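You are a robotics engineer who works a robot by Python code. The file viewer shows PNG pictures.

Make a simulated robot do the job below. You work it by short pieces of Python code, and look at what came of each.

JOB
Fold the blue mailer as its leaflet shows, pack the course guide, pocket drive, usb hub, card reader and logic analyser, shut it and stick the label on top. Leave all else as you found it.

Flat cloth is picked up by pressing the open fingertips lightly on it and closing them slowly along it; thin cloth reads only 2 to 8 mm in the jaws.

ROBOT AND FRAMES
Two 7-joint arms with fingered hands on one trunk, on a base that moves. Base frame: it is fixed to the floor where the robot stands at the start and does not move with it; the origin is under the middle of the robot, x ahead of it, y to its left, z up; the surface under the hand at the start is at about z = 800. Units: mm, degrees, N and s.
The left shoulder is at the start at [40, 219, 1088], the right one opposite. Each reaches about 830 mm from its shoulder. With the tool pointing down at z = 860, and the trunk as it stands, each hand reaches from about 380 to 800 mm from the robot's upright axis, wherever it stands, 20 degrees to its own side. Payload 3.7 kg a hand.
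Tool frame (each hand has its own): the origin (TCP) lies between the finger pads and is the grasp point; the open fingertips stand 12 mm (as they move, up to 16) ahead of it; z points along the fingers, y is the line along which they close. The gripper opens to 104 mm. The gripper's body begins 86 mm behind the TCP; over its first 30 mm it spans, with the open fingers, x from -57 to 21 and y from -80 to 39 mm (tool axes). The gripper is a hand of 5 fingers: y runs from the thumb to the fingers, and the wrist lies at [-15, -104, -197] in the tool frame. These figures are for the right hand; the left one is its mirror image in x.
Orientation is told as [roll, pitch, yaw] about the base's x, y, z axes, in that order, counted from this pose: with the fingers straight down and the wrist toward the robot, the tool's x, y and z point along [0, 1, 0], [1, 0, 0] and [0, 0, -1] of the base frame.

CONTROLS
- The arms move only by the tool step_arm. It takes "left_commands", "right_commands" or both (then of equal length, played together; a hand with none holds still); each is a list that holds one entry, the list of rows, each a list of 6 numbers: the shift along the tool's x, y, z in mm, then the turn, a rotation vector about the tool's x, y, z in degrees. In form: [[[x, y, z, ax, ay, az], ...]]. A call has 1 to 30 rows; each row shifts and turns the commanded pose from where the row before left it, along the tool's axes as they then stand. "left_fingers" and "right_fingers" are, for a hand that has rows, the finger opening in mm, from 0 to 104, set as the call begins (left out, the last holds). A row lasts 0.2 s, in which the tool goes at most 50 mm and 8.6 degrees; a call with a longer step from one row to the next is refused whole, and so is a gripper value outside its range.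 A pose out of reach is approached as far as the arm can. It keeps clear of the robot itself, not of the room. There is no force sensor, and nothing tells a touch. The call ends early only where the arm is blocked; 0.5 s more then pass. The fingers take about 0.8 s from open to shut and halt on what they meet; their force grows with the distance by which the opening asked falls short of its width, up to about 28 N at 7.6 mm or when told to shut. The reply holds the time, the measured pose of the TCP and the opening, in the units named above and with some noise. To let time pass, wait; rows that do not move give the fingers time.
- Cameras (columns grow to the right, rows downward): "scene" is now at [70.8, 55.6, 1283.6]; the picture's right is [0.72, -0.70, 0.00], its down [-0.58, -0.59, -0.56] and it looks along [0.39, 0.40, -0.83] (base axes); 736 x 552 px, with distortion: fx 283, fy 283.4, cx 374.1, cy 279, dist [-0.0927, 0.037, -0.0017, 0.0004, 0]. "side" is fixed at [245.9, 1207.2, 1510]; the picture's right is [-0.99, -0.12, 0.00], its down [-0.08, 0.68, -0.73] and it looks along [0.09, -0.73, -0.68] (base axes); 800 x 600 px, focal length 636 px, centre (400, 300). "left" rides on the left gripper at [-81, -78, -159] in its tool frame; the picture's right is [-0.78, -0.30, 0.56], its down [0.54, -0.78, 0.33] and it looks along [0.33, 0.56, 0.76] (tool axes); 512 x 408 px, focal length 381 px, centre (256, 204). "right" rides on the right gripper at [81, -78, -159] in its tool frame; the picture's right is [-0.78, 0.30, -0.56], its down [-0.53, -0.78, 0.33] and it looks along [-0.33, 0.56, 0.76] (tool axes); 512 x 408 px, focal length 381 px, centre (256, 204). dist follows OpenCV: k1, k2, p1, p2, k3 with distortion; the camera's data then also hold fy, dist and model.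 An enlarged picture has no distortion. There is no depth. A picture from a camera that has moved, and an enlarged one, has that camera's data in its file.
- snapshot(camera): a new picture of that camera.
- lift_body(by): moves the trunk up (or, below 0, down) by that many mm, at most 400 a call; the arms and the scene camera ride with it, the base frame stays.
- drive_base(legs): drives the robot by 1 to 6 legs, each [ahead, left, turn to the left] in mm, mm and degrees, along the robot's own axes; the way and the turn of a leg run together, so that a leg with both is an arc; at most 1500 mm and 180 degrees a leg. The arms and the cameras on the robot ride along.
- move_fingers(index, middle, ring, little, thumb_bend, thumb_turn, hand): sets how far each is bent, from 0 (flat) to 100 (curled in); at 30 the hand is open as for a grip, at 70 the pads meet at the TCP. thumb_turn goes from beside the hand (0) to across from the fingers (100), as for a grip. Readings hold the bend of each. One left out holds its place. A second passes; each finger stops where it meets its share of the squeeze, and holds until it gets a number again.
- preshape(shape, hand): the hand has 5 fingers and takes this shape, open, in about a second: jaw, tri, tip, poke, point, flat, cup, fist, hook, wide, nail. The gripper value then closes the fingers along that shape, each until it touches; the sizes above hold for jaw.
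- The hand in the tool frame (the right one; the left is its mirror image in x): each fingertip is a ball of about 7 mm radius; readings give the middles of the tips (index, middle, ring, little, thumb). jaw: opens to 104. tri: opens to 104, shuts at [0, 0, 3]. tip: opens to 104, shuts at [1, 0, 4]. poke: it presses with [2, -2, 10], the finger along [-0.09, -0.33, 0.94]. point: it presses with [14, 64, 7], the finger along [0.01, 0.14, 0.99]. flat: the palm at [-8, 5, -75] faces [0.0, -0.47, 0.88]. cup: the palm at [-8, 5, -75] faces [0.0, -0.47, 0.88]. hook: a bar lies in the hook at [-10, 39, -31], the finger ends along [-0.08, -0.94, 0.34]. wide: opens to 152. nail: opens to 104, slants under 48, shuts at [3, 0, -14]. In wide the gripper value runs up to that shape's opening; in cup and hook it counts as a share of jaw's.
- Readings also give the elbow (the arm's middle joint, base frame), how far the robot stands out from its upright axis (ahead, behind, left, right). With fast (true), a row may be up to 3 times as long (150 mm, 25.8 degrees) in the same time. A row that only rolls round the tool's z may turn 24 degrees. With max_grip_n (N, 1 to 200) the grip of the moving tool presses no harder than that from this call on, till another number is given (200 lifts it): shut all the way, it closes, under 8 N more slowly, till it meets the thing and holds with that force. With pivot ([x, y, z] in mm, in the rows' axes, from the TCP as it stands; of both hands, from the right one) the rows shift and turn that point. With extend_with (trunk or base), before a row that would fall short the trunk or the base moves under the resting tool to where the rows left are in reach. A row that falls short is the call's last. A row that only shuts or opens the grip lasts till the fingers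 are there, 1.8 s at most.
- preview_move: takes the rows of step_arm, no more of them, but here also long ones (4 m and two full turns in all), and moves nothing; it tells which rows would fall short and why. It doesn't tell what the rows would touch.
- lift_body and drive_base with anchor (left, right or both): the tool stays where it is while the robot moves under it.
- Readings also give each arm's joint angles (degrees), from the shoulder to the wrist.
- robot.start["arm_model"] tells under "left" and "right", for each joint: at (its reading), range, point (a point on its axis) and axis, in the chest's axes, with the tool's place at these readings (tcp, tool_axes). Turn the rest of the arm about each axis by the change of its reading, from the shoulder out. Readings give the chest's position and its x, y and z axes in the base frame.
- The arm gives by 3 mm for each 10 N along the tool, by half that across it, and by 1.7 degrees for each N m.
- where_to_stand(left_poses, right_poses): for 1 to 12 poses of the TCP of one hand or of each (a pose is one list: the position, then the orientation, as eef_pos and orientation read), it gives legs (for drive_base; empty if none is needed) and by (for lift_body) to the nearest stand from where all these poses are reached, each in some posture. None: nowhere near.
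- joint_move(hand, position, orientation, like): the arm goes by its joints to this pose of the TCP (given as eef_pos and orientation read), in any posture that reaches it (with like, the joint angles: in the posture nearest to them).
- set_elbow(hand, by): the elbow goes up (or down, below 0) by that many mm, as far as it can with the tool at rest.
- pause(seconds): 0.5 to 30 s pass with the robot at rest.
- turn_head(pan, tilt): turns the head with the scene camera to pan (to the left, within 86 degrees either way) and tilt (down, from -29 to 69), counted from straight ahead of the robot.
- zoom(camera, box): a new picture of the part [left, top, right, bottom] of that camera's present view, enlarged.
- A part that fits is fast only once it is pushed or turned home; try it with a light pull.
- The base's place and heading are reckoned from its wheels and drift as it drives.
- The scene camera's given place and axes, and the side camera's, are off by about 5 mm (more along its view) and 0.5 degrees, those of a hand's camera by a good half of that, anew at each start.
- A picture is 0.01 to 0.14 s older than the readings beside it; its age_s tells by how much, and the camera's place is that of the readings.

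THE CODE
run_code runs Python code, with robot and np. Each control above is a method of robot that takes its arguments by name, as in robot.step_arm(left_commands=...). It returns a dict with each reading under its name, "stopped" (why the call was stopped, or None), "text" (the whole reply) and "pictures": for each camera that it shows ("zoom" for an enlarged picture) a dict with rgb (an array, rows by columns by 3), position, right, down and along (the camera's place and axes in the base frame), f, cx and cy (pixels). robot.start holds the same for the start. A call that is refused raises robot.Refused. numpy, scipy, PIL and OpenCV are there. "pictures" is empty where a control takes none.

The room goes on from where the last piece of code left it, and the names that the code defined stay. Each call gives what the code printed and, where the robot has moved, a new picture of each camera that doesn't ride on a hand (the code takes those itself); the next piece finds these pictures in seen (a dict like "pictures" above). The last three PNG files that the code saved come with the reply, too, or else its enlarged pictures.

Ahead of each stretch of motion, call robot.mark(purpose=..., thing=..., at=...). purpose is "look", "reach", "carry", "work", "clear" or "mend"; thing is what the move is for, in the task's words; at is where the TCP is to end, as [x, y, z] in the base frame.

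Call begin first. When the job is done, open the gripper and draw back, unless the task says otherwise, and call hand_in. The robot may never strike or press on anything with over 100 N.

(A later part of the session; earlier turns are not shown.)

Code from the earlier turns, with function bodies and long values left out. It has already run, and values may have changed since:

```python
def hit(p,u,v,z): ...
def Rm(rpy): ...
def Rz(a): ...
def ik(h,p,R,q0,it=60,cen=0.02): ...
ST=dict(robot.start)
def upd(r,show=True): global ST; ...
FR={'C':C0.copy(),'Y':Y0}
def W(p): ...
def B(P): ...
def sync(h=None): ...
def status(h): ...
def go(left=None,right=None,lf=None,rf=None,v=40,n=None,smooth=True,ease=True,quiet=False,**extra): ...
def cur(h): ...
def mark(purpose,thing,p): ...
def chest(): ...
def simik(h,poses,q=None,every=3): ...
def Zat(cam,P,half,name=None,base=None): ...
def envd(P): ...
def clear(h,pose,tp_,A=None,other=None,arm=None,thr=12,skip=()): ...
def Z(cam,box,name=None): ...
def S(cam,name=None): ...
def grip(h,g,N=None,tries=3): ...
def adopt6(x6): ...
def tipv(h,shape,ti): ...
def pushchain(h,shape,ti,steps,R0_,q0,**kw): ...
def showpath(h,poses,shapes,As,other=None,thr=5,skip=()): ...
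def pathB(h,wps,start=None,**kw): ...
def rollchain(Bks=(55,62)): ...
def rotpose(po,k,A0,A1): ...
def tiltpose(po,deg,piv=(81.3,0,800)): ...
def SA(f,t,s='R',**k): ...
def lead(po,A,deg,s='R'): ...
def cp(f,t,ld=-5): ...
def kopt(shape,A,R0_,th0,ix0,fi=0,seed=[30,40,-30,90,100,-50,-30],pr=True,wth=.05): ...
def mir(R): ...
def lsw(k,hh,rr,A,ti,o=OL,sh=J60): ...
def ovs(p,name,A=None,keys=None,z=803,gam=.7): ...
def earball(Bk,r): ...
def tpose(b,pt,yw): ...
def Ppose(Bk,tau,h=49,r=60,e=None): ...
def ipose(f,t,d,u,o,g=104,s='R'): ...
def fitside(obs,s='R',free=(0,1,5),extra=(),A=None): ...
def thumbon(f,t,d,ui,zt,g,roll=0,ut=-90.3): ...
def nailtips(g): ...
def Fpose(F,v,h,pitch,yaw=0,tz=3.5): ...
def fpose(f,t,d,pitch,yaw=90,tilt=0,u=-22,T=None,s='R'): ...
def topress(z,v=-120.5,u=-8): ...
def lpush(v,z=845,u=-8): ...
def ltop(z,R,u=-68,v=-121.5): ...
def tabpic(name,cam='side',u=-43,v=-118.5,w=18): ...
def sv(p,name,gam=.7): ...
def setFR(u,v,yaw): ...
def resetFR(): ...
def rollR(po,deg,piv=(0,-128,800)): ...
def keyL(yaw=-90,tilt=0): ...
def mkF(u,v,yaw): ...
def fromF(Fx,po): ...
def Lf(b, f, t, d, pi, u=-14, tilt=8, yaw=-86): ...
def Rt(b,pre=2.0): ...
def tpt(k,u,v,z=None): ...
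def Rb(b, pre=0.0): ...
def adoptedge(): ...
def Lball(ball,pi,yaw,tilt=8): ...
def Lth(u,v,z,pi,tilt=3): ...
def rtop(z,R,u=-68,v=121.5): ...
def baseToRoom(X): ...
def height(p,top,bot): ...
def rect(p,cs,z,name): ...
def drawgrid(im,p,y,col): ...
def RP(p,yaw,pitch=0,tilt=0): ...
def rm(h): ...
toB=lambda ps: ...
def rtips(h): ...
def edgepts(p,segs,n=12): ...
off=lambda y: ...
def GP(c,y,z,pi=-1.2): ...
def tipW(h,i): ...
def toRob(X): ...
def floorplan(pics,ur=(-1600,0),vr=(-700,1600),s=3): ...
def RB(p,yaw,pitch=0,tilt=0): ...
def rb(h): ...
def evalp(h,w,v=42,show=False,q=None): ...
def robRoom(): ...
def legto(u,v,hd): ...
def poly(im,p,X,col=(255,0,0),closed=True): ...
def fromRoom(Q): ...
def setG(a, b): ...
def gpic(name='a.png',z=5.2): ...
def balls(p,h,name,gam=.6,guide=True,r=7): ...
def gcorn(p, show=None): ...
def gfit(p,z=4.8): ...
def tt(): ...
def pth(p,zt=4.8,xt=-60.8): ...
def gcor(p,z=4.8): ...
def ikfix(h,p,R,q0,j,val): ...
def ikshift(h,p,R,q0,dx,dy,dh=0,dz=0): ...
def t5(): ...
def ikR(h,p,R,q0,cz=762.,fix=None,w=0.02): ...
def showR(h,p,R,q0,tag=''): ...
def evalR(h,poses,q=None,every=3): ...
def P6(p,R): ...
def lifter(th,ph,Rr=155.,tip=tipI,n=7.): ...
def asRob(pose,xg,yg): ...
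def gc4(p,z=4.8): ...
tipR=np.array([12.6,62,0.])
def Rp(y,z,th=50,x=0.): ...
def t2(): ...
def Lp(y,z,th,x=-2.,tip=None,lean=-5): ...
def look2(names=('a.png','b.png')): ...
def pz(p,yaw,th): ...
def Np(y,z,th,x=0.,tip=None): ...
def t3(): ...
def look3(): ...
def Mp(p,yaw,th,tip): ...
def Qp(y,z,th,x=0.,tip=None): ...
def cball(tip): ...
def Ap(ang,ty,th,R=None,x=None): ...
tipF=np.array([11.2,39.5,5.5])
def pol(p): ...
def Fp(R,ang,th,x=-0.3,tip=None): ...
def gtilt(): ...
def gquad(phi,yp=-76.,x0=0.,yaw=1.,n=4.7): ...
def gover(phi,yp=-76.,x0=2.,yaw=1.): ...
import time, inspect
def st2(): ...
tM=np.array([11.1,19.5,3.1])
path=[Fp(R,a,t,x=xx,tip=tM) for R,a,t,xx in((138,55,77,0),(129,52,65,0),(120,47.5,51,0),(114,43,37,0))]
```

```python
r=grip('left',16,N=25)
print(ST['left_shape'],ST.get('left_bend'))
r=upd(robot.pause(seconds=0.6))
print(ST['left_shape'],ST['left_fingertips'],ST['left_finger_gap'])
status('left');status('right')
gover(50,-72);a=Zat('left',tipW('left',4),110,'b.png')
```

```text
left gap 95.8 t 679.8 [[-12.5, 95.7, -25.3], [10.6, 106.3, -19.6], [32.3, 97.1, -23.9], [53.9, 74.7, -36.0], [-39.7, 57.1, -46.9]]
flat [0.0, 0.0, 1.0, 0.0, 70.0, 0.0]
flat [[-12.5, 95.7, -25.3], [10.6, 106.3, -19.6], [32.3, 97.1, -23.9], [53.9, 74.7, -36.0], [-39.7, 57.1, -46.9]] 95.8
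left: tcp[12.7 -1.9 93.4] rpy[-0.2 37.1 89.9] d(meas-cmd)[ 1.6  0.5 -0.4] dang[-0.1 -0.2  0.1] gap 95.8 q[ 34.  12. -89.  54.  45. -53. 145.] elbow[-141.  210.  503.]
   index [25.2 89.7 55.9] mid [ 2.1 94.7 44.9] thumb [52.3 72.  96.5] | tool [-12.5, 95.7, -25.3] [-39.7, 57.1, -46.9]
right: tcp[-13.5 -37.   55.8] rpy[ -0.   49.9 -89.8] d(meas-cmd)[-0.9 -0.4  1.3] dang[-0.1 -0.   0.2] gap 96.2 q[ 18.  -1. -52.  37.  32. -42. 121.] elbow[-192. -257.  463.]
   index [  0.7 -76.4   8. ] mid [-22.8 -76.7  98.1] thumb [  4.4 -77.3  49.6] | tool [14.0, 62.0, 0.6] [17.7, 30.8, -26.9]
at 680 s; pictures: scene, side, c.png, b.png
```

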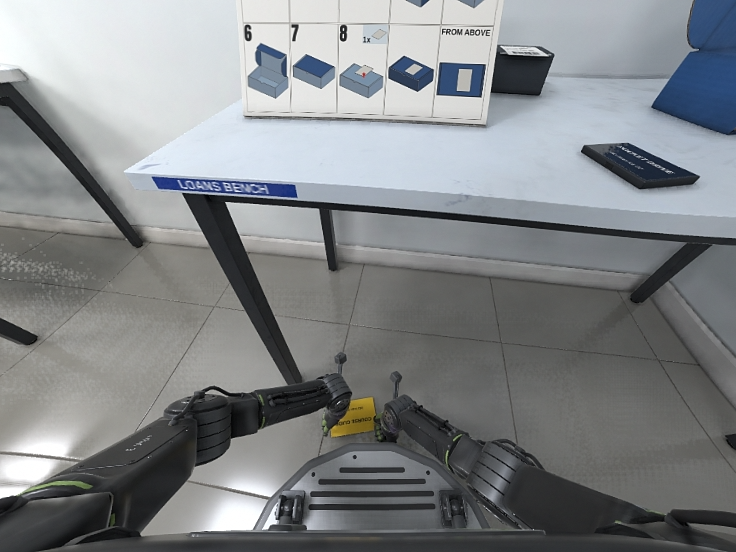

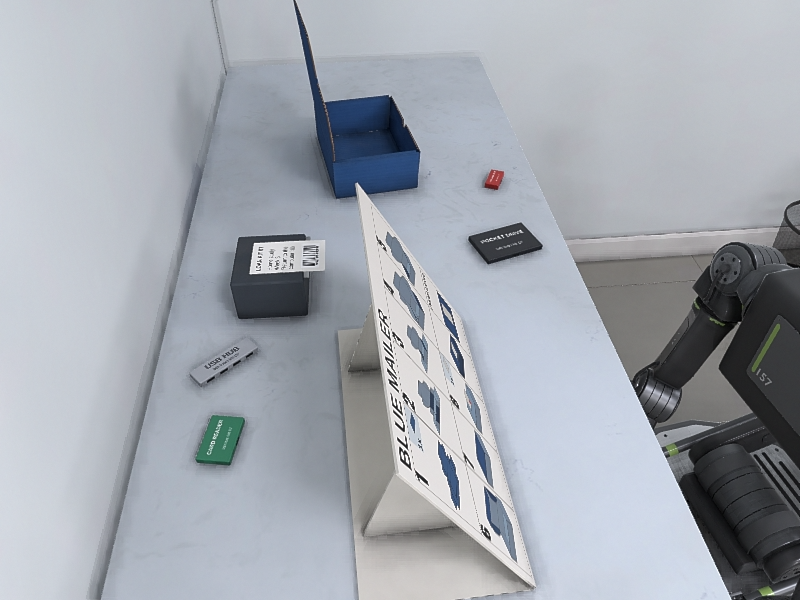

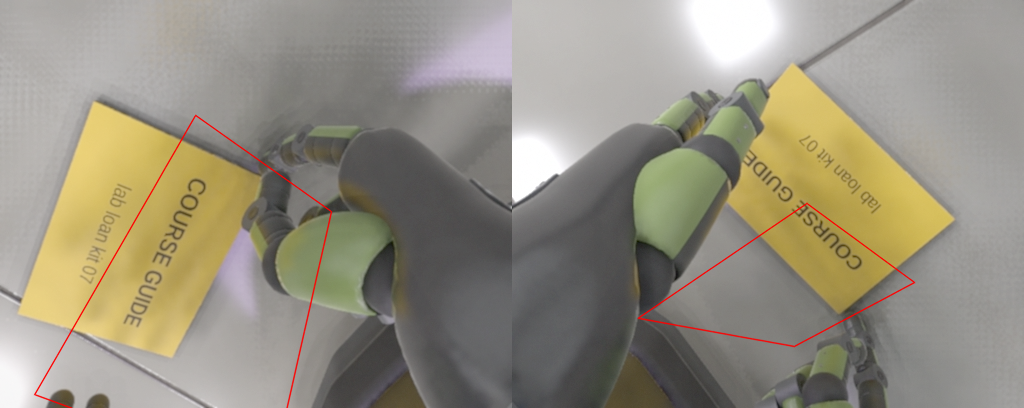

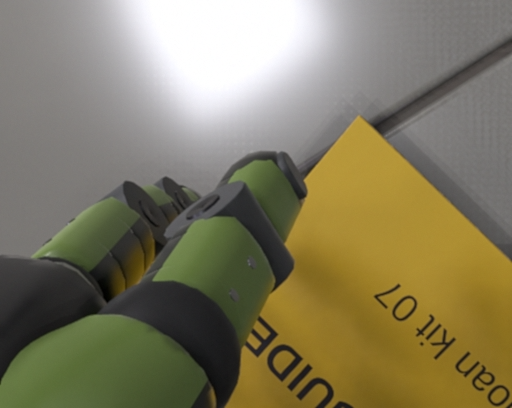

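```python
import linecache
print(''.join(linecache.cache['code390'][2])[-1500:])
pr=S('right');pl=S('left')
print(gc4(pr));print(gc4(pl))
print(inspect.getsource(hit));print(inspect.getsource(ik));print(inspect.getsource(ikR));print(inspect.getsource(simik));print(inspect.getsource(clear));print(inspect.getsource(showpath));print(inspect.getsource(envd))
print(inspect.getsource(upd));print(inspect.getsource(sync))
```

```text
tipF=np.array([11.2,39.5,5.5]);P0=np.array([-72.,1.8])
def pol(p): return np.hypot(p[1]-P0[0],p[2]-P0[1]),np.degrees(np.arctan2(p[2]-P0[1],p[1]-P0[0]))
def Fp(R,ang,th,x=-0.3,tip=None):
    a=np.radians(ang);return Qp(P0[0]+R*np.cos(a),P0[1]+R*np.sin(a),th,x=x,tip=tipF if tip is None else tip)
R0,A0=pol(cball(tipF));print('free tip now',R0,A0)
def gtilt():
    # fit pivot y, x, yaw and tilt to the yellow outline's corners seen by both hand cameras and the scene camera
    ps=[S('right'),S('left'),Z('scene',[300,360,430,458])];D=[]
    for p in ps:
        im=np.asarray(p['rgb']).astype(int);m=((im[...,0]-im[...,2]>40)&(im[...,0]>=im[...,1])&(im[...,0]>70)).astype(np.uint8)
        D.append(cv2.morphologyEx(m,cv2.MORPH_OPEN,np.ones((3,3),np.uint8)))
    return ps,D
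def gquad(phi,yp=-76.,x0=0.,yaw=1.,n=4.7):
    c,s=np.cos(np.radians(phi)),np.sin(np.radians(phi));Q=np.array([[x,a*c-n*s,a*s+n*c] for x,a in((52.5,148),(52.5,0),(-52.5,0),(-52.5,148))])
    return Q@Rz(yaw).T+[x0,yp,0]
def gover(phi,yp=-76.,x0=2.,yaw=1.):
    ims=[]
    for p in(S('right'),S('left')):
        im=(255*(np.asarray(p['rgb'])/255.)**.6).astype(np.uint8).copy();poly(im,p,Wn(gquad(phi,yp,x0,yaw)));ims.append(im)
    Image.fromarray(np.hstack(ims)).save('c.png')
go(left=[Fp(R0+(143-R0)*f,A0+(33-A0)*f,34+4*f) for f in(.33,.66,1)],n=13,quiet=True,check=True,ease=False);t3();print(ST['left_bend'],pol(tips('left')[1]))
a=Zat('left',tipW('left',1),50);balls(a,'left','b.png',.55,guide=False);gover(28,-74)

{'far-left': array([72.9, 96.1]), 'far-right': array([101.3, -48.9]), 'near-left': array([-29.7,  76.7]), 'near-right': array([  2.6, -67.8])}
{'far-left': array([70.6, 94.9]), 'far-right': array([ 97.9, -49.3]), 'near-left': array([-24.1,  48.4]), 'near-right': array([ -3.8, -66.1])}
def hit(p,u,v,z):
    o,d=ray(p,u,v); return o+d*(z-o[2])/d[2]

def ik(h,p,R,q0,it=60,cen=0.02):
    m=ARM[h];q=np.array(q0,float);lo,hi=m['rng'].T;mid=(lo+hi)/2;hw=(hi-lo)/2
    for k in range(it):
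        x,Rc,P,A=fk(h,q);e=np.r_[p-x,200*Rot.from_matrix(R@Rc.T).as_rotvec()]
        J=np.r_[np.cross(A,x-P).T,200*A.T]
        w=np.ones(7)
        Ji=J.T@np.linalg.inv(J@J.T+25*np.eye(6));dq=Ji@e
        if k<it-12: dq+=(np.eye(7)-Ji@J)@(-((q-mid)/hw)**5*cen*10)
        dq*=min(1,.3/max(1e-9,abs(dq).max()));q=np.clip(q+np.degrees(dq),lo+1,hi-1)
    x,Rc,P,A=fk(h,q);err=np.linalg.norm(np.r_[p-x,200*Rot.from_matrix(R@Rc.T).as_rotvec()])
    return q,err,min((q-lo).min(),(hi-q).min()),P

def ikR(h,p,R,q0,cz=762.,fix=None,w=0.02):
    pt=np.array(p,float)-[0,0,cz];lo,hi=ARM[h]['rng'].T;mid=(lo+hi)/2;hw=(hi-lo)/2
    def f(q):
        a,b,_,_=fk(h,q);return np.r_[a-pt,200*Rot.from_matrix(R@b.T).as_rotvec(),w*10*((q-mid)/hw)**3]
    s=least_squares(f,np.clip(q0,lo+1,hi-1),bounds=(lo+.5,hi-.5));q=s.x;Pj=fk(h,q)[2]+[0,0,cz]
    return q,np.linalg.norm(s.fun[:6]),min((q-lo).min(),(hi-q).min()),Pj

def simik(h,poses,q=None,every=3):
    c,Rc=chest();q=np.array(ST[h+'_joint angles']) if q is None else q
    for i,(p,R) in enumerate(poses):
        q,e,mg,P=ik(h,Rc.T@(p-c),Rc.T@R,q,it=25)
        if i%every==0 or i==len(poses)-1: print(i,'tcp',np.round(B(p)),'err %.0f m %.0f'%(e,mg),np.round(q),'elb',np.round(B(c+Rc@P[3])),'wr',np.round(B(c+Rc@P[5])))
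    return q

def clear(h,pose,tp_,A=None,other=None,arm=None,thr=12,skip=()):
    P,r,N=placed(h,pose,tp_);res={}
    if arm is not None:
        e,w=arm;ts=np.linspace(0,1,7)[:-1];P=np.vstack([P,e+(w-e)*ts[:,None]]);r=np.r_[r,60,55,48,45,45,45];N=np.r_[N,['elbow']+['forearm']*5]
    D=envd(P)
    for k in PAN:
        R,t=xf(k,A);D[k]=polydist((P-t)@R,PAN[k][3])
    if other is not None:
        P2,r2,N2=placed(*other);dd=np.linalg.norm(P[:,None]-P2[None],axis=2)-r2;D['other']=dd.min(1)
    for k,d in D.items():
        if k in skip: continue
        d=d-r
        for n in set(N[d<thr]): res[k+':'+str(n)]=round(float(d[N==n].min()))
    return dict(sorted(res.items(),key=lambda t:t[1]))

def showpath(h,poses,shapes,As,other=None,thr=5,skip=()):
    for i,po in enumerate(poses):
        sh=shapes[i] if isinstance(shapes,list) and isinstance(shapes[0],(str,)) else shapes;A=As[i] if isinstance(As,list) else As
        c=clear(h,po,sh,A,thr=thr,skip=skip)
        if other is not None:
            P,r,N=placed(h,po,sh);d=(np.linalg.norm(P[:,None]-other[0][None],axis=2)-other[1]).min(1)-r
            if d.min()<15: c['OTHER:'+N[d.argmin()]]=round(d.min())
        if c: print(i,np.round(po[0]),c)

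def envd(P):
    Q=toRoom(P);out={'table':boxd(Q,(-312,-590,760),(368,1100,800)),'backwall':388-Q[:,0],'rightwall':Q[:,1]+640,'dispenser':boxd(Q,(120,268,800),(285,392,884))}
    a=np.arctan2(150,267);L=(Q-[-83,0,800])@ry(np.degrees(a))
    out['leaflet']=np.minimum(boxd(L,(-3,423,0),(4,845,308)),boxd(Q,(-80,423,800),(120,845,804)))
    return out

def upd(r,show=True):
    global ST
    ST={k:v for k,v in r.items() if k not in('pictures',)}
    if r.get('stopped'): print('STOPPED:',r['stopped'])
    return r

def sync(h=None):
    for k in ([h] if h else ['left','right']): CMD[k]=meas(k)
at 680 s; pictures: none, as the robot has not moved
```

```python
FRg1=dict(FR)
# refine with an enlarged scene picture
z=Z('scene',[305,375,405,450]);print(gc4(z))
C4=np.array([[72,95.5],[99.5,-49],[-1,-67],[-30,76.5]]);c=C4.mean(0)
FRg2={'C':W([c[0],c[1],0]),'Y':FR['Y']+10.9}
leg=W([119,204,0])
FR=dict(FRg2)
print('leg',B(leg),'guide in robot frame',toRob(FR['C']),FR['Y']-ST['robot x, y, heading'][2])
print(gc4(pr),gc4(z))
hd=ST['robot x, y, heading'][2]
def chk(h,po,q0=None,dx=0.):
    p=toRob(W(po[0]))[0]-[dx,0,0];R=Rz(FR['Y']-hd)@po[1]
    q,e,m,Pj=ikR(h,p,R,np.array(ST[h+'_joint angles']) if q0 is None else q0);return np.round(q),round(e,1),round(m,1)
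def Rp2(y,z,th=50,x=0.,yaw=-90):
    R=Rz(yaw)@Rm([0,th,0]);return np.array([x,y,z])-R@tipR,R
for yaw in(-90,-101,-110):
    for th in(50,44): print(yaw,th,chk('right',Rp2(-76.5,7,th,yaw=yaw)))
for po in (Qp(81,3,34),Qp(97,3,34),Fp(140,36,38),Fp(151.5,52,72,tip=tM),Fp(145.5,56.3,81.5,tip=tM),Fp(114,43,37,tip=tM)):
    print(chk('left',po),'cam',np.round(po[0]+po[1]@[-81,-78,-159]),'wrist',np.round(po[0]+po[1]@[15,-104,-197]))
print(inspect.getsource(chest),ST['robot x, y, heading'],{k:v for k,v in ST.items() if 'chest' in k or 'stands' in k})
```

```text
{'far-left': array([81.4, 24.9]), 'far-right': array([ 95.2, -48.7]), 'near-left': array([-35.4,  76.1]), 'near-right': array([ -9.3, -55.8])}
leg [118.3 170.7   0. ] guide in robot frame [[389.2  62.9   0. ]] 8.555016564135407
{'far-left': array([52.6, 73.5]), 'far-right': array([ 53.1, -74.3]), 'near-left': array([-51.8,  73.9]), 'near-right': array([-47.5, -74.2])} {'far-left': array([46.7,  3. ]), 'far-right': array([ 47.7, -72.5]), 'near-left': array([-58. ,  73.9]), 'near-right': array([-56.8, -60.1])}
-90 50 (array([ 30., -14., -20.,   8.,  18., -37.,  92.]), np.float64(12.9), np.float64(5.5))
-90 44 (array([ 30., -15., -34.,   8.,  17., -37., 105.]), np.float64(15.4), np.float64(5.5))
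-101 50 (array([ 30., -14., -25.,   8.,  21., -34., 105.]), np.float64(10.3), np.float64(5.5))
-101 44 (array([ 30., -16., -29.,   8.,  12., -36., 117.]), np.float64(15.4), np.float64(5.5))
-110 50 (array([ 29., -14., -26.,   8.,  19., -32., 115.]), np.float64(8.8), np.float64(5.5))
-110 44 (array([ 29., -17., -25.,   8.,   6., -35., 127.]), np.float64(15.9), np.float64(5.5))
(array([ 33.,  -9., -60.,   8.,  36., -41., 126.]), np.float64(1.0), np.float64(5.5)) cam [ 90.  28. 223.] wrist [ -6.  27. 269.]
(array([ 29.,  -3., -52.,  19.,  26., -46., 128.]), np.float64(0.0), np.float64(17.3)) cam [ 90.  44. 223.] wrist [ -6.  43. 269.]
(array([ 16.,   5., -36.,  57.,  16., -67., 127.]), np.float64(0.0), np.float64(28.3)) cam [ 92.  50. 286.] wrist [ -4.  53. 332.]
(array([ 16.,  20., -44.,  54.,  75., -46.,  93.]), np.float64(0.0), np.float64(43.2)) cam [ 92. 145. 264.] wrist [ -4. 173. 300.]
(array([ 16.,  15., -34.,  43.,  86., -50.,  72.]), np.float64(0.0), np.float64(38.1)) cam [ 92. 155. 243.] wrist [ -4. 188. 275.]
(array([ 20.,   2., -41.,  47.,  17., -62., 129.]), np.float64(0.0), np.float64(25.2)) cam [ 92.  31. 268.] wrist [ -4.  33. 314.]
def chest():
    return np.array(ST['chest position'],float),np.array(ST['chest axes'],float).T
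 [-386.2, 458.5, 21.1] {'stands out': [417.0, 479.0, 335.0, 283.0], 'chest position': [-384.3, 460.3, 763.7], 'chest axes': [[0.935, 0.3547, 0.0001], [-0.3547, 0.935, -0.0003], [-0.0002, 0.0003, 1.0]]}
at 680 s; pictures: 1710_zoom.png
```

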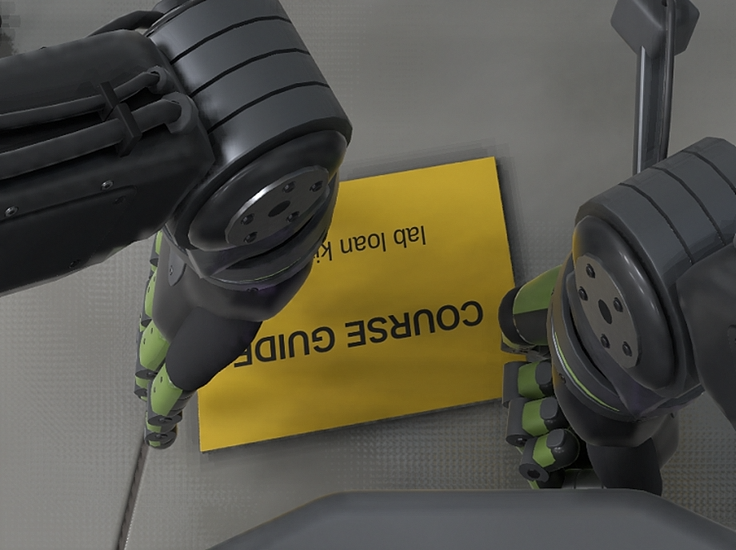

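```python
p,R=cur('right');mark('mend','course guide',p+[0,-6,16])
go(right=[(p+[0,-6,16],R)],n=3,quiet=True)
r=upd(robot.preshape(shape='jaw',hand='left'));print(ST['left_shape'],ST['left_fingertips'])
# leg as an arc that ends at (51.5,-53.4) with +10.9 deg
a=np.radians(10.9);M=np.array([[np.sin(a)/a,-(1-np.cos(a))/a],[(1-np.cos(a))/a,np.sin(a)/a]]);l=np.linalg.solve(M,[51.5,-53.4]);print(l)
r=upd(robot.drive_base(legs=[[float(l[0]),float(l[1]),10.9]]));sync()
print(ST['robot x, y, heading'],'guide in robot frame',toRob(FR['C']),FR['Y']-ST['robot x, y, heading'][2])
status('left');status('right')
pr=S('right');pl=S('left');print(gc4(pr));print(gc4(pl))
gover(0,-74,0,0)
```

```text
jaw [[-5.4, 59.7, 3.0], [11.9, 63.3, 3.2], [28.0, 63.6, -1.2], [44.9, 61.6, -22.3], [-9.6, -51.8, 4.7]]
[ 46.3 -58.1]
[-315.2, 430.7, 31.6] guide in robot frame [[348.2  51.8   0. ]] -1.944983435864593
left: tcp[12.5 -1.8 93.2] rpy[-0.3 37.1 89.9] d(meas-cmd)[0. 0. 0.] dang[ 0.  0. -0.] gap 96.9 q[ 34.  12. -89.  54.  45. -53. 145.] elbow[-143.  210.  501.]
   index [18.3 43.3 56. ] mid [ 1.6 42.6 54.4] thumb [ 12.6 -51.  128.4] | tool [-5.7, 58.4, 2.5] [-0.1, -60.5, 1.6]
right: tcp[-12.6 -45.   70.9] rpy[  0.2  50.  -89.9] d(meas-cmd)[0. 0. 0.] dang[0. 0. 0.] gap 0.1 q[ 16.   3. -52.  46.  31. -47. 124.] elbow[-201. -280.  460.]
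   index [  1.3 -85.7  22.9] mid [-22.2 -84.8 113.1] thumb [  5.2 -85.4  64.6] | tool [13.8, 63.0, -0.3] [17.7, 30.8, -26.9]
{'far-left': array([49.7, 75. ]), 'far-right': array([ 51.3, -72.7]), 'near-left': array([-36.3,  74.5]), 'near-right': array([ -2.6, -73.2])}
{'far-left': array([50.7, 71.5]), 'far-right': array([ 50.6, -75.9]), 'near-left': array([-53.3,  50.5]), 'near-right': array([-53.5, -75.3])}
at 684 s; pictures: scene, side, c.png
```

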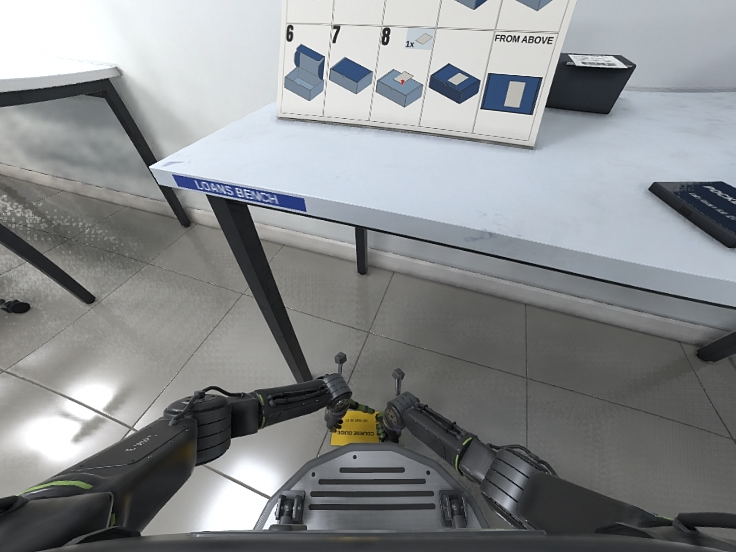

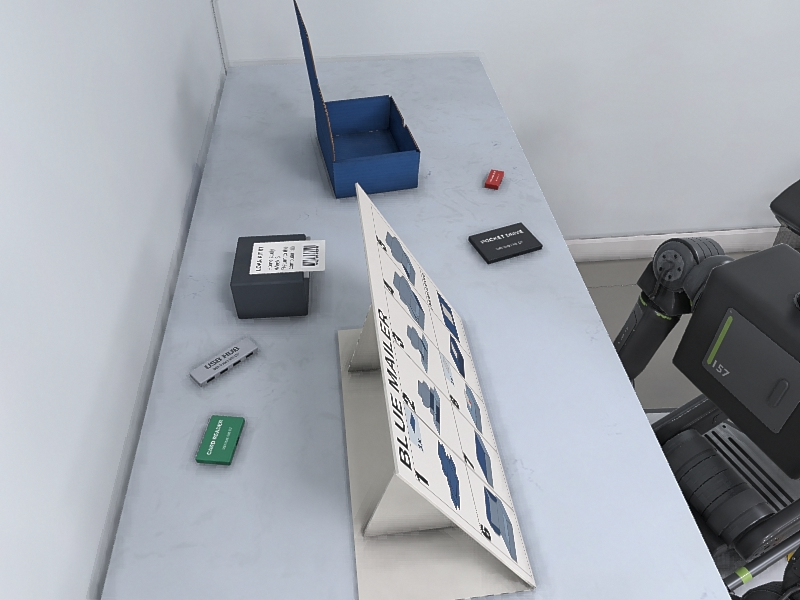

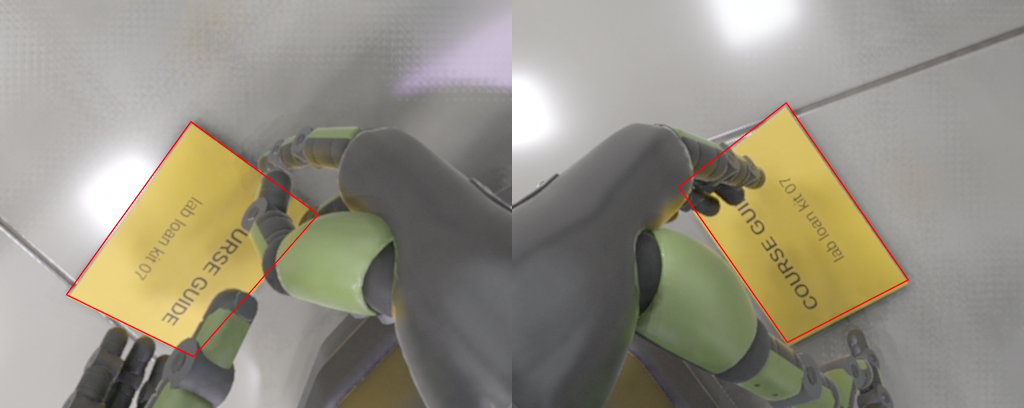

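```python
FR={'C':W([-1.7,-4.0,0]),'Y':FR['Y']+0.3};FRg2=dict(FR)
r=upd(robot.move_fingers(index=0,middle=11,ring=0,little=0,thumb_bend=33,thumb_turn=100,hand='left'))
print(ST['left_fingertips'],ST['left_bend'])
mark('mend','course guide',Qp(86,10,34)[0])
go(left=[Qp(90,25,35),Qp(86,10,34)],right=[Rp(-81,12),Rp(-77,7.0)],n=7,quiet=True)
st2();print(ST['left_fingertips'],ST['left_bend'])
gover(0,-70.5,0,0)
look3()
```

```text
[[-9.8, 77.2, -7.3], [11.3, 90.0, -7.0], [31.6, 96.7, -23.1], [49.9, 66.9, -25.9], [-0.1, -56.1, 3.2]] [15.0, 11.0, 1.0, 15.0, 33.0, 98.0]
mid [ 0.1 87.9  9.6] pol [160.    2.8] rtip [  1.3 -80.    8.3] dist 167.9 bend [0.0, 11.0, 0.0, 1.0, 32.0, 99.0] tool [10.6, 91.0, -7.5]
left: tcp[10.5  8.3 54.4] rpy[ 0.1 34.1 89.8] d(meas-cmd)[ 1.1 -0.2 -0.2] dang[-0.1  0.1 -0.2] gap 140.7 q[ 32.   5. -88.  38.  45. -48. 140.] elbow[-147.  170.  493.]
   index [ 22.  102.4  21. ] mid [ 0.1 87.9  9.6] thumb [ 10.4 -40.   83.2] | tool [-11.2, 96.7, -25.1] [-0.1, -56.1, 3.2]
right: tcp[-11.9 -39.1  56.5] rpy[  0.1  49.4 -90. ] d(meas-cmd)[ 0.7 -2.   2. ] dang[-0.6 -0.1 -0. ] gap 95.9 q[ 18.  -1. -52.  37.  32. -43. 121.] elbow[-193. -257.  465.]
   index [  1.3 -80.    8.3] mid [-21.4 -78.4  99.1] thumb [  5.8 -79.6  50.6] | tool [13.1, 63.2, 0.3] [17.7, 30.8, -26.9]
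[[-11.2, 96.7, -25.1], [10.6, 91.0, -7.5], [33.1, 98.1, -23.1], [52.3, 74.3, -35.0], [-0.1, -56.1, 3.2]] [0.0, 11.0, 0.0, 1.0, 32.0, 99.0]
{'far-left': [53.7, 78.5], 'far-right': [54.2, -68.5], 'near-left': [-20.8, 77.1], 'near-right': [2.6, -68.6]} len 147.0
at 689 s; pictures: scene, side, c.png, a.png, b.png
```

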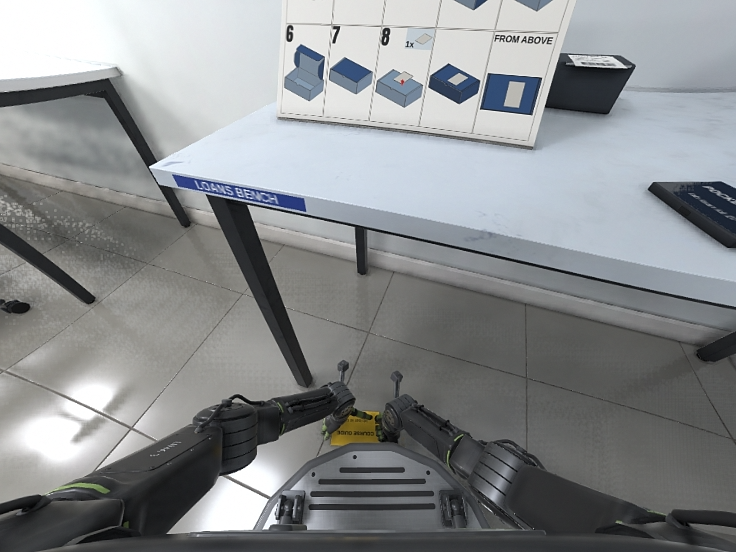

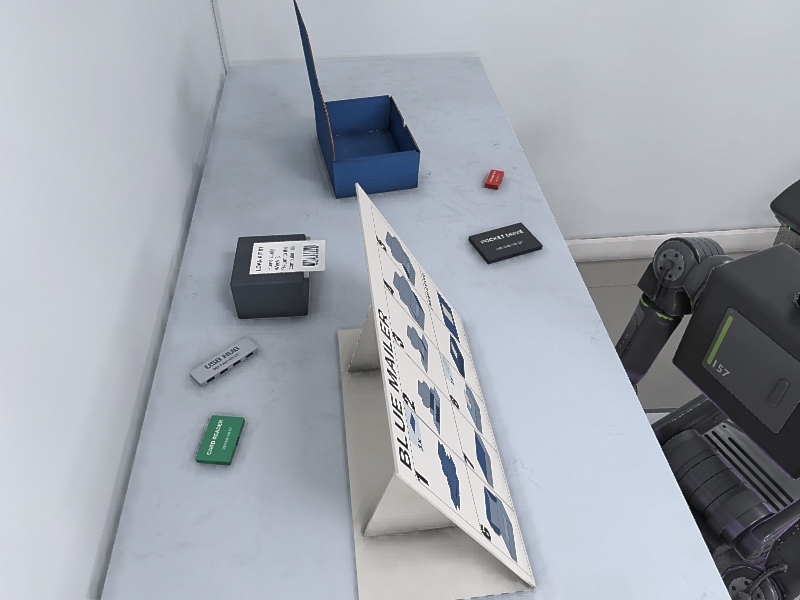

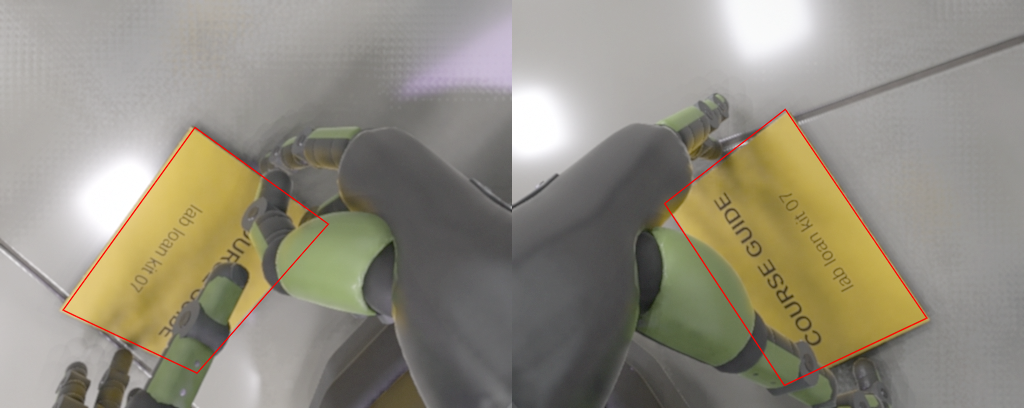

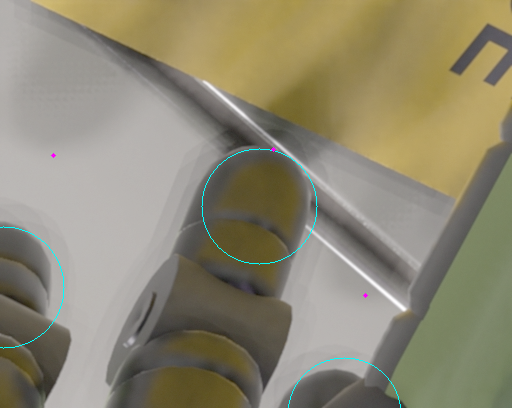

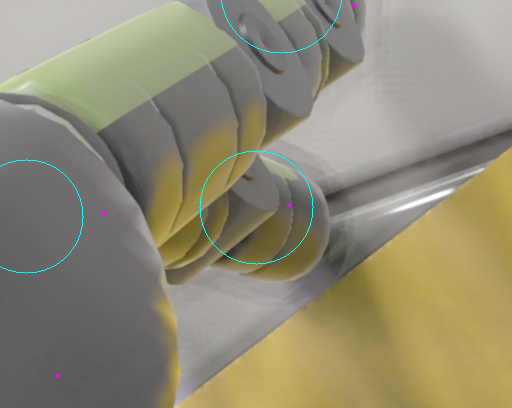

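```python
go(left=[Qp(84,3,34)],n=3,quiet=True,max_grip_n=200)
st2()
r=upd(robot.move_fingers(middle=45,hand='left'))
st2();look3()
```

```text
mid [ 0.3 87.6  7.4] pol [159.7   2. ] rtip [  3.8 -76.5   8.9] dist 164.2 bend [0.0, 11.0, 0.0, 0.0, 32.0, 99.0] tool [10.6, 91.0, -7.5]
left: tcp[11.1  6.9 50. ] rpy[ 0.1 32.5 90.1] d(meas-cmd)[1.7 0.4 2.4] dang[1.5 0.1 0.1] gap 142.3 q[ 32.   2. -88.  34.  45. -47. 140.] elbow[-148.  156.  491.]
   index [ 22.6 104.1  20.2] mid [ 0.3 87.6  7.4] thumb [ 11.3 -42.2  77.4] | tool [-11.7, 98.0, -27.1] [-0.1, -56.1, 3.2]
right: tcp[-10.8 -37.3  56.6] rpy[  0.3  50.  -89.7] d(meas-cmd)[ 1.8 -0.2  2.1] dang[ 0.  -0.2  0.1] gap 0.0 q[ 18.  -1. -52.  37.  32. -42. 120.] elbow[-191. -255.  465.]
   index [  3.8 -76.5   8.9] mid [-20.4 -77.1  98.8] thumb [  7.  -77.7  50.4] | tool [14.4, 61.8, 0.6] [17.7, 30.8, -26.9]
mid [-0.7 81.3  8.3] pol [153.5   2.4] rtip [  3.8 -77.5   9.5] dist 158.8 bend [0.0, 17.0, 0.0, 0.0, 32.0, 99.0] tool [11.2, 80.8, -1.1]
left: tcp[10.5 12.2 50. ] rpy[ 0.1 31.9 90. ] d(meas-cmd)[1.1 5.7 2.4] dang[ 2.1  0.1 -0. ] gap 139.6 q[ 32.   2. -88.  33.  45. -48. 140.] elbow[-145.  158.  494.]
   index [ 22.2 107.2  21.4] mid [-0.7 81.3  8.3] thumb [ 10.7 -37.2  76.9] | tool [-11.7, 95.8, -26.0] [-0.1, -56.1, 3.2]
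right: tcp[-11.  -37.3  56.5] rpy[  0.4  49.9 -89.5] d(meas-cmd)[ 1.6 -0.1  2. ] dang[-0.1 -0.3  0.2] gap 95.9 q[ 18.  -1. -52.  37.  32. -42. 120.] elbow[-191. -255.  467.]
   index [  3.8 -77.5   9.5] mid [-20.6 -77.   98.8] thumb [  6.9 -77.6  50.3] | tool [14.5, 61.9, -0.5] [17.7, 30.8, -26.9]
{'far-left': [52.4, 79.2], 'far-right': [53.0, -69.7], 'near-left': [-14.9, 78.3], 'near-right': [2.6, -67.9]} len 148.9
at 692 s; pictures: scene, side, a.png, b.png
```

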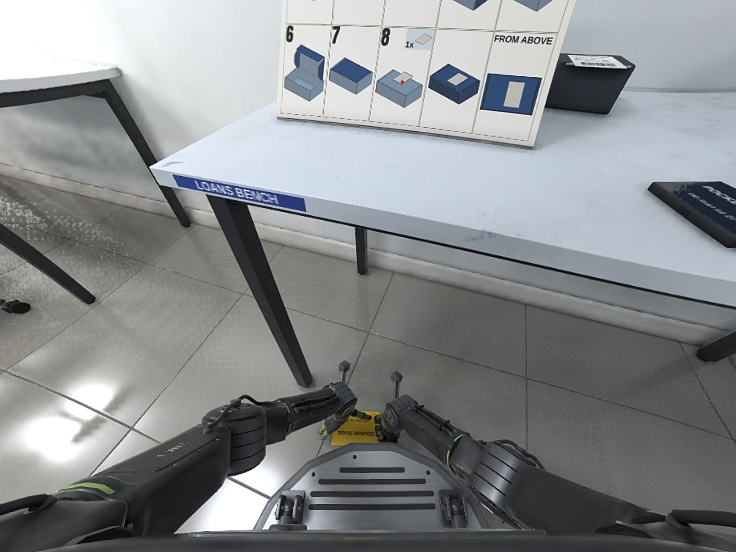

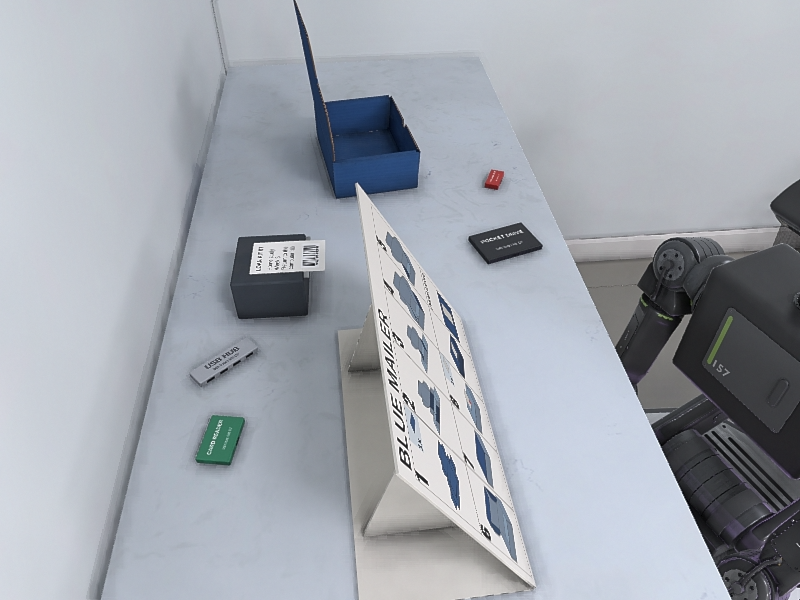

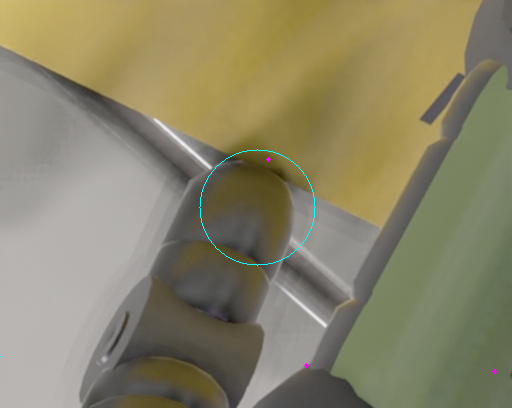

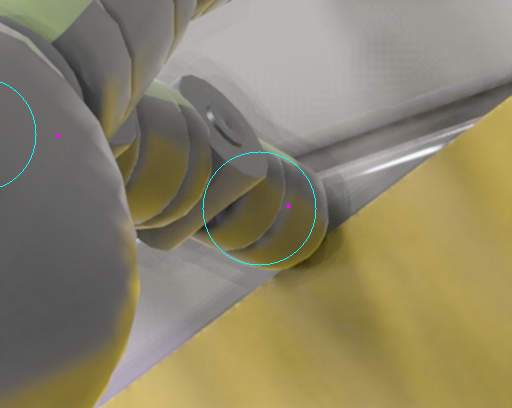

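```python
go(left=[Qp(100,3,34)],n=14,quiet=True,ease=False)
st2();look3()
```

```text
mid [-0.7 71.4 12.9] pol [143.8   4.4] rtip [  3.2 -82.5   7.7] dist 154.0 bend [0.0, 32.0, 0.0, 0.0, 32.0, 100.0] tool [10.7, 55.7, 5.0]
left: tcp[10.  27.3 47.3] rpy[ 0.3 32.9 90. ] d(meas-cmd)[ 0.6  4.9 -0.3] dang[ 1.1  0.3 -0.1] gap 139.7 q[ 31.   5. -88.  35.  45. -46. 138.] elbow[-148.  172.  490.]
   index [ 21.8 121.9  17. ] mid [-0.7 71.4 12.9] thumb [ 10.2 -21.5  75.1] | tool [-11.7, 95.8, -26.0] [-0.1, -56.1, 3.2]
right: tcp[-10.5 -41.5  55.6] rpy[  0.1  49.2 -90. ] d(meas-cmd)[ 2.1 -4.4  1.1] dang[-0.8 -0.1 -0. ] gap 0.0 q[ 18.  -0. -52.  38.  31. -43. 122.] elbow[-194. -255.  465.]
   index [  3.2 -82.5   7.7] mid [-20.  -80.7  98.4] thumb [  7.2 -82.   49.9] | tool [13.6, 63.1, 0.3] [17.7, 30.8, -26.9]
{'far-left': [51.5, 71.1], 'far-right': [53.2, -78.1], 'near-left': [-53.1, 69.4], 'near-right': [2.5, -75.2]} len 149.2
at 695 s; pictures: scene, side, a.png, b.png
```

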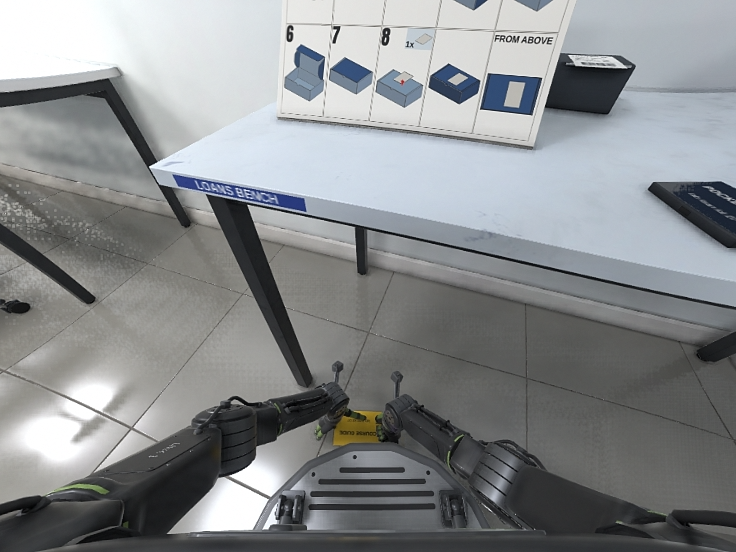

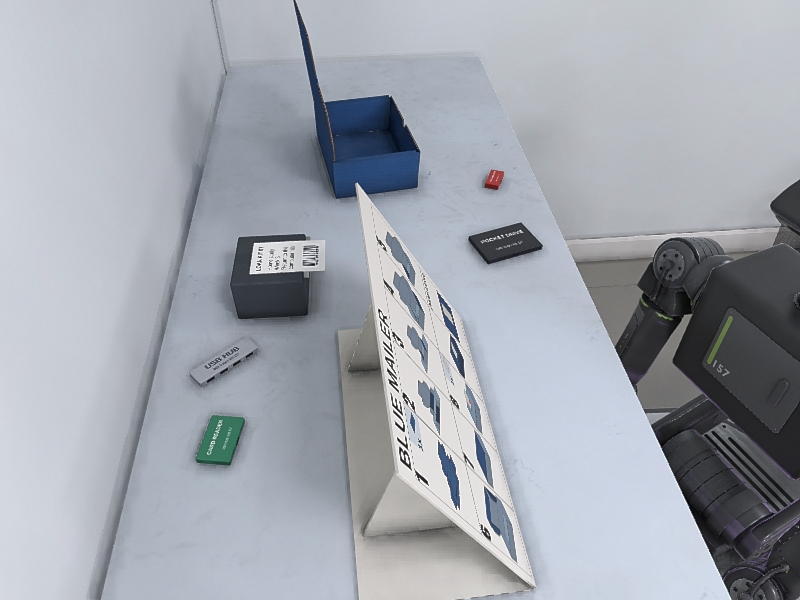

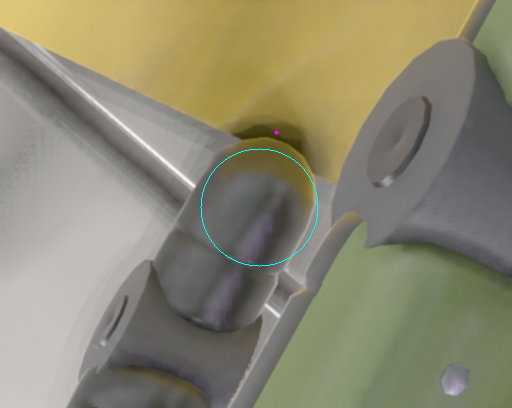

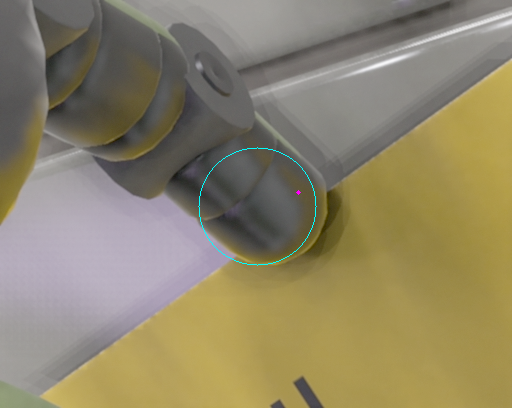

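```python
print(pol(cball(tipF)))
ra,aa=pol(cball(tipF))
go(left=[Fp(ra+(131-ra)*f,aa+(17-aa)*f,34) for f in(.5,1)],n=9,quiet=True)
st2();gover(8,-77);a=Zat('left',tipW('left',1),50,'b.png')
```

```text
(np.float64(125.6071716756131), np.float64(8.75856220964417))
mid [ 0.3 68.2 34.5] pol [144.   13.1] rtip [  2.7 -85.2   7.8] dist 155.7 bend [0.0, 38.0, 0.0, 0.0, 32.0, 100.0] tool [10.9, 49.9, 4.8]
left: tcp[11.2 28.7 65.4] rpy[ 0.2 32.6 90. ] d(meas-cmd)[ 0.3  5.1 -1.3] dang[ 1.4  0.2 -0.1] gap 139.7 q[ 32.   9. -88.  45.  43. -51. 142.] elbow[-145.  196.  493.]
   index [ 22.9 123.4  35.7] mid [ 0.3 68.2 34.5] thumb [ 11.3 -20.3  92.9] | tool [-11.7, 95.8, -26.0] [-0.1, -56.1, 3.2]
right: tcp[-11.1 -43.7  55.3] rpy[  0.2  48.6 -89.9] d(meas-cmd)[ 1.5 -6.6  0.8] dang[-1.4 -0.1 -0. ] gap 0.0 q[ 18.  -0. -52.  38.  31. -44. 122.] elbow[-193. -258.  463.]
   index [  2.7 -85.2   7.8] mid [-20.7 -82.4  98.5] thumb [  6.7 -84.3  50. ] | tool [13.6, 63.1, 0.3] [17.7, 30.8, -26.9]
at 697 s; pictures: scene, side, c.png, b.png
```

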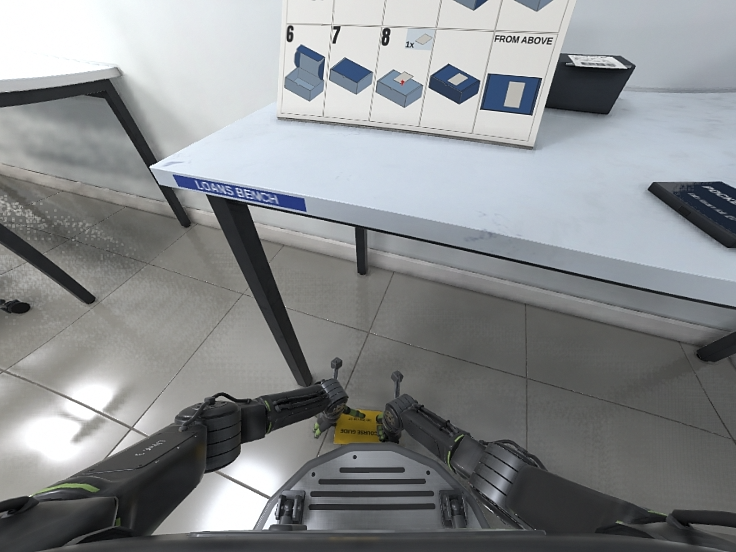

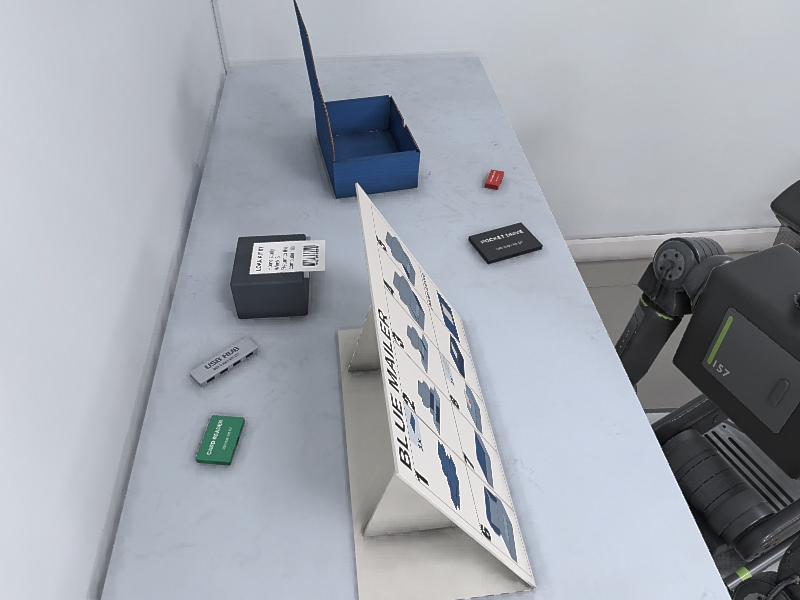

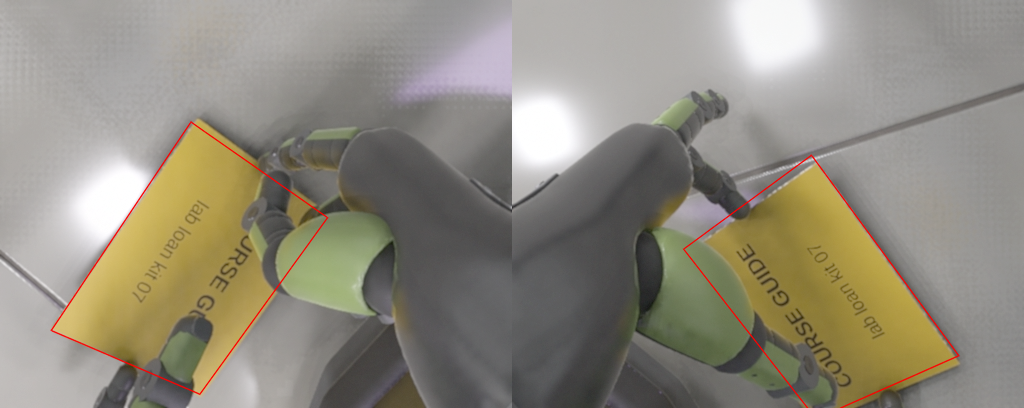

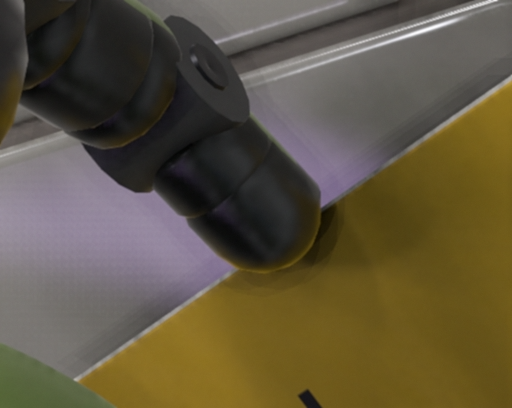

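```python
path=[Fp(R,a,t) for R,a,t in((136,27,36),(140,34,39.5),(143,37.5,46),(146,39.5,52))]
mark('mend','course guide',path[-1][0])
go(left=path,n=26,quiet=True)
st2();gover(37,-78);a=Zat('left',tipW('left',1),50,'b.png')
```

```text
mid [ -0.   38.2 102.6] pol [149.4  42.4] rtip [  2.1 -84.3   9.4] dist 154.0 bend [0.0, 53.0, 0.0, 0.0, 33.0, 99.0] tool [10.9, 30.2, 2.2]
left: tcp[ 10.9  21.3 127.7] rpy[ 0.1 51.9 89.9] d(meas-cmd)[-0.   0.6 -1.5] dang[ 0.1  0.1 -0.1] gap 139.7 q[ 32.  25. -83.  66.  57. -44. 132.] elbow[-163.  281.  511.]
   index [ 22.7 100.9  68.3] mid [ -0.   38.2 102.6] thumb [ 10.9 -15.8 169.9] | tool [-11.7, 95.8, -26.0] [-0.1, -56.1, 3.2]
right: tcp[-11.9 -42.7  55.4] rpy[  0.3  48.6 -89.8] d(meas-cmd)[ 0.7 -5.5  0.9] dang[-1.4 -0.2  0. ] gap 96.4 q[ 18.  -0. -52.  38.  31. -44. 122.] elbow[-193. -258.  463.]
   index [  2.1 -84.3   9.4] mid [-21.6 -81.4  98.6] thumb [  5.8 -83.2  50.1] | tool [13.9, 62.1, -0.8] [17.7, 30.8, -26.9]
at 703 s; pictures: scene, side, c.png, b.png
```

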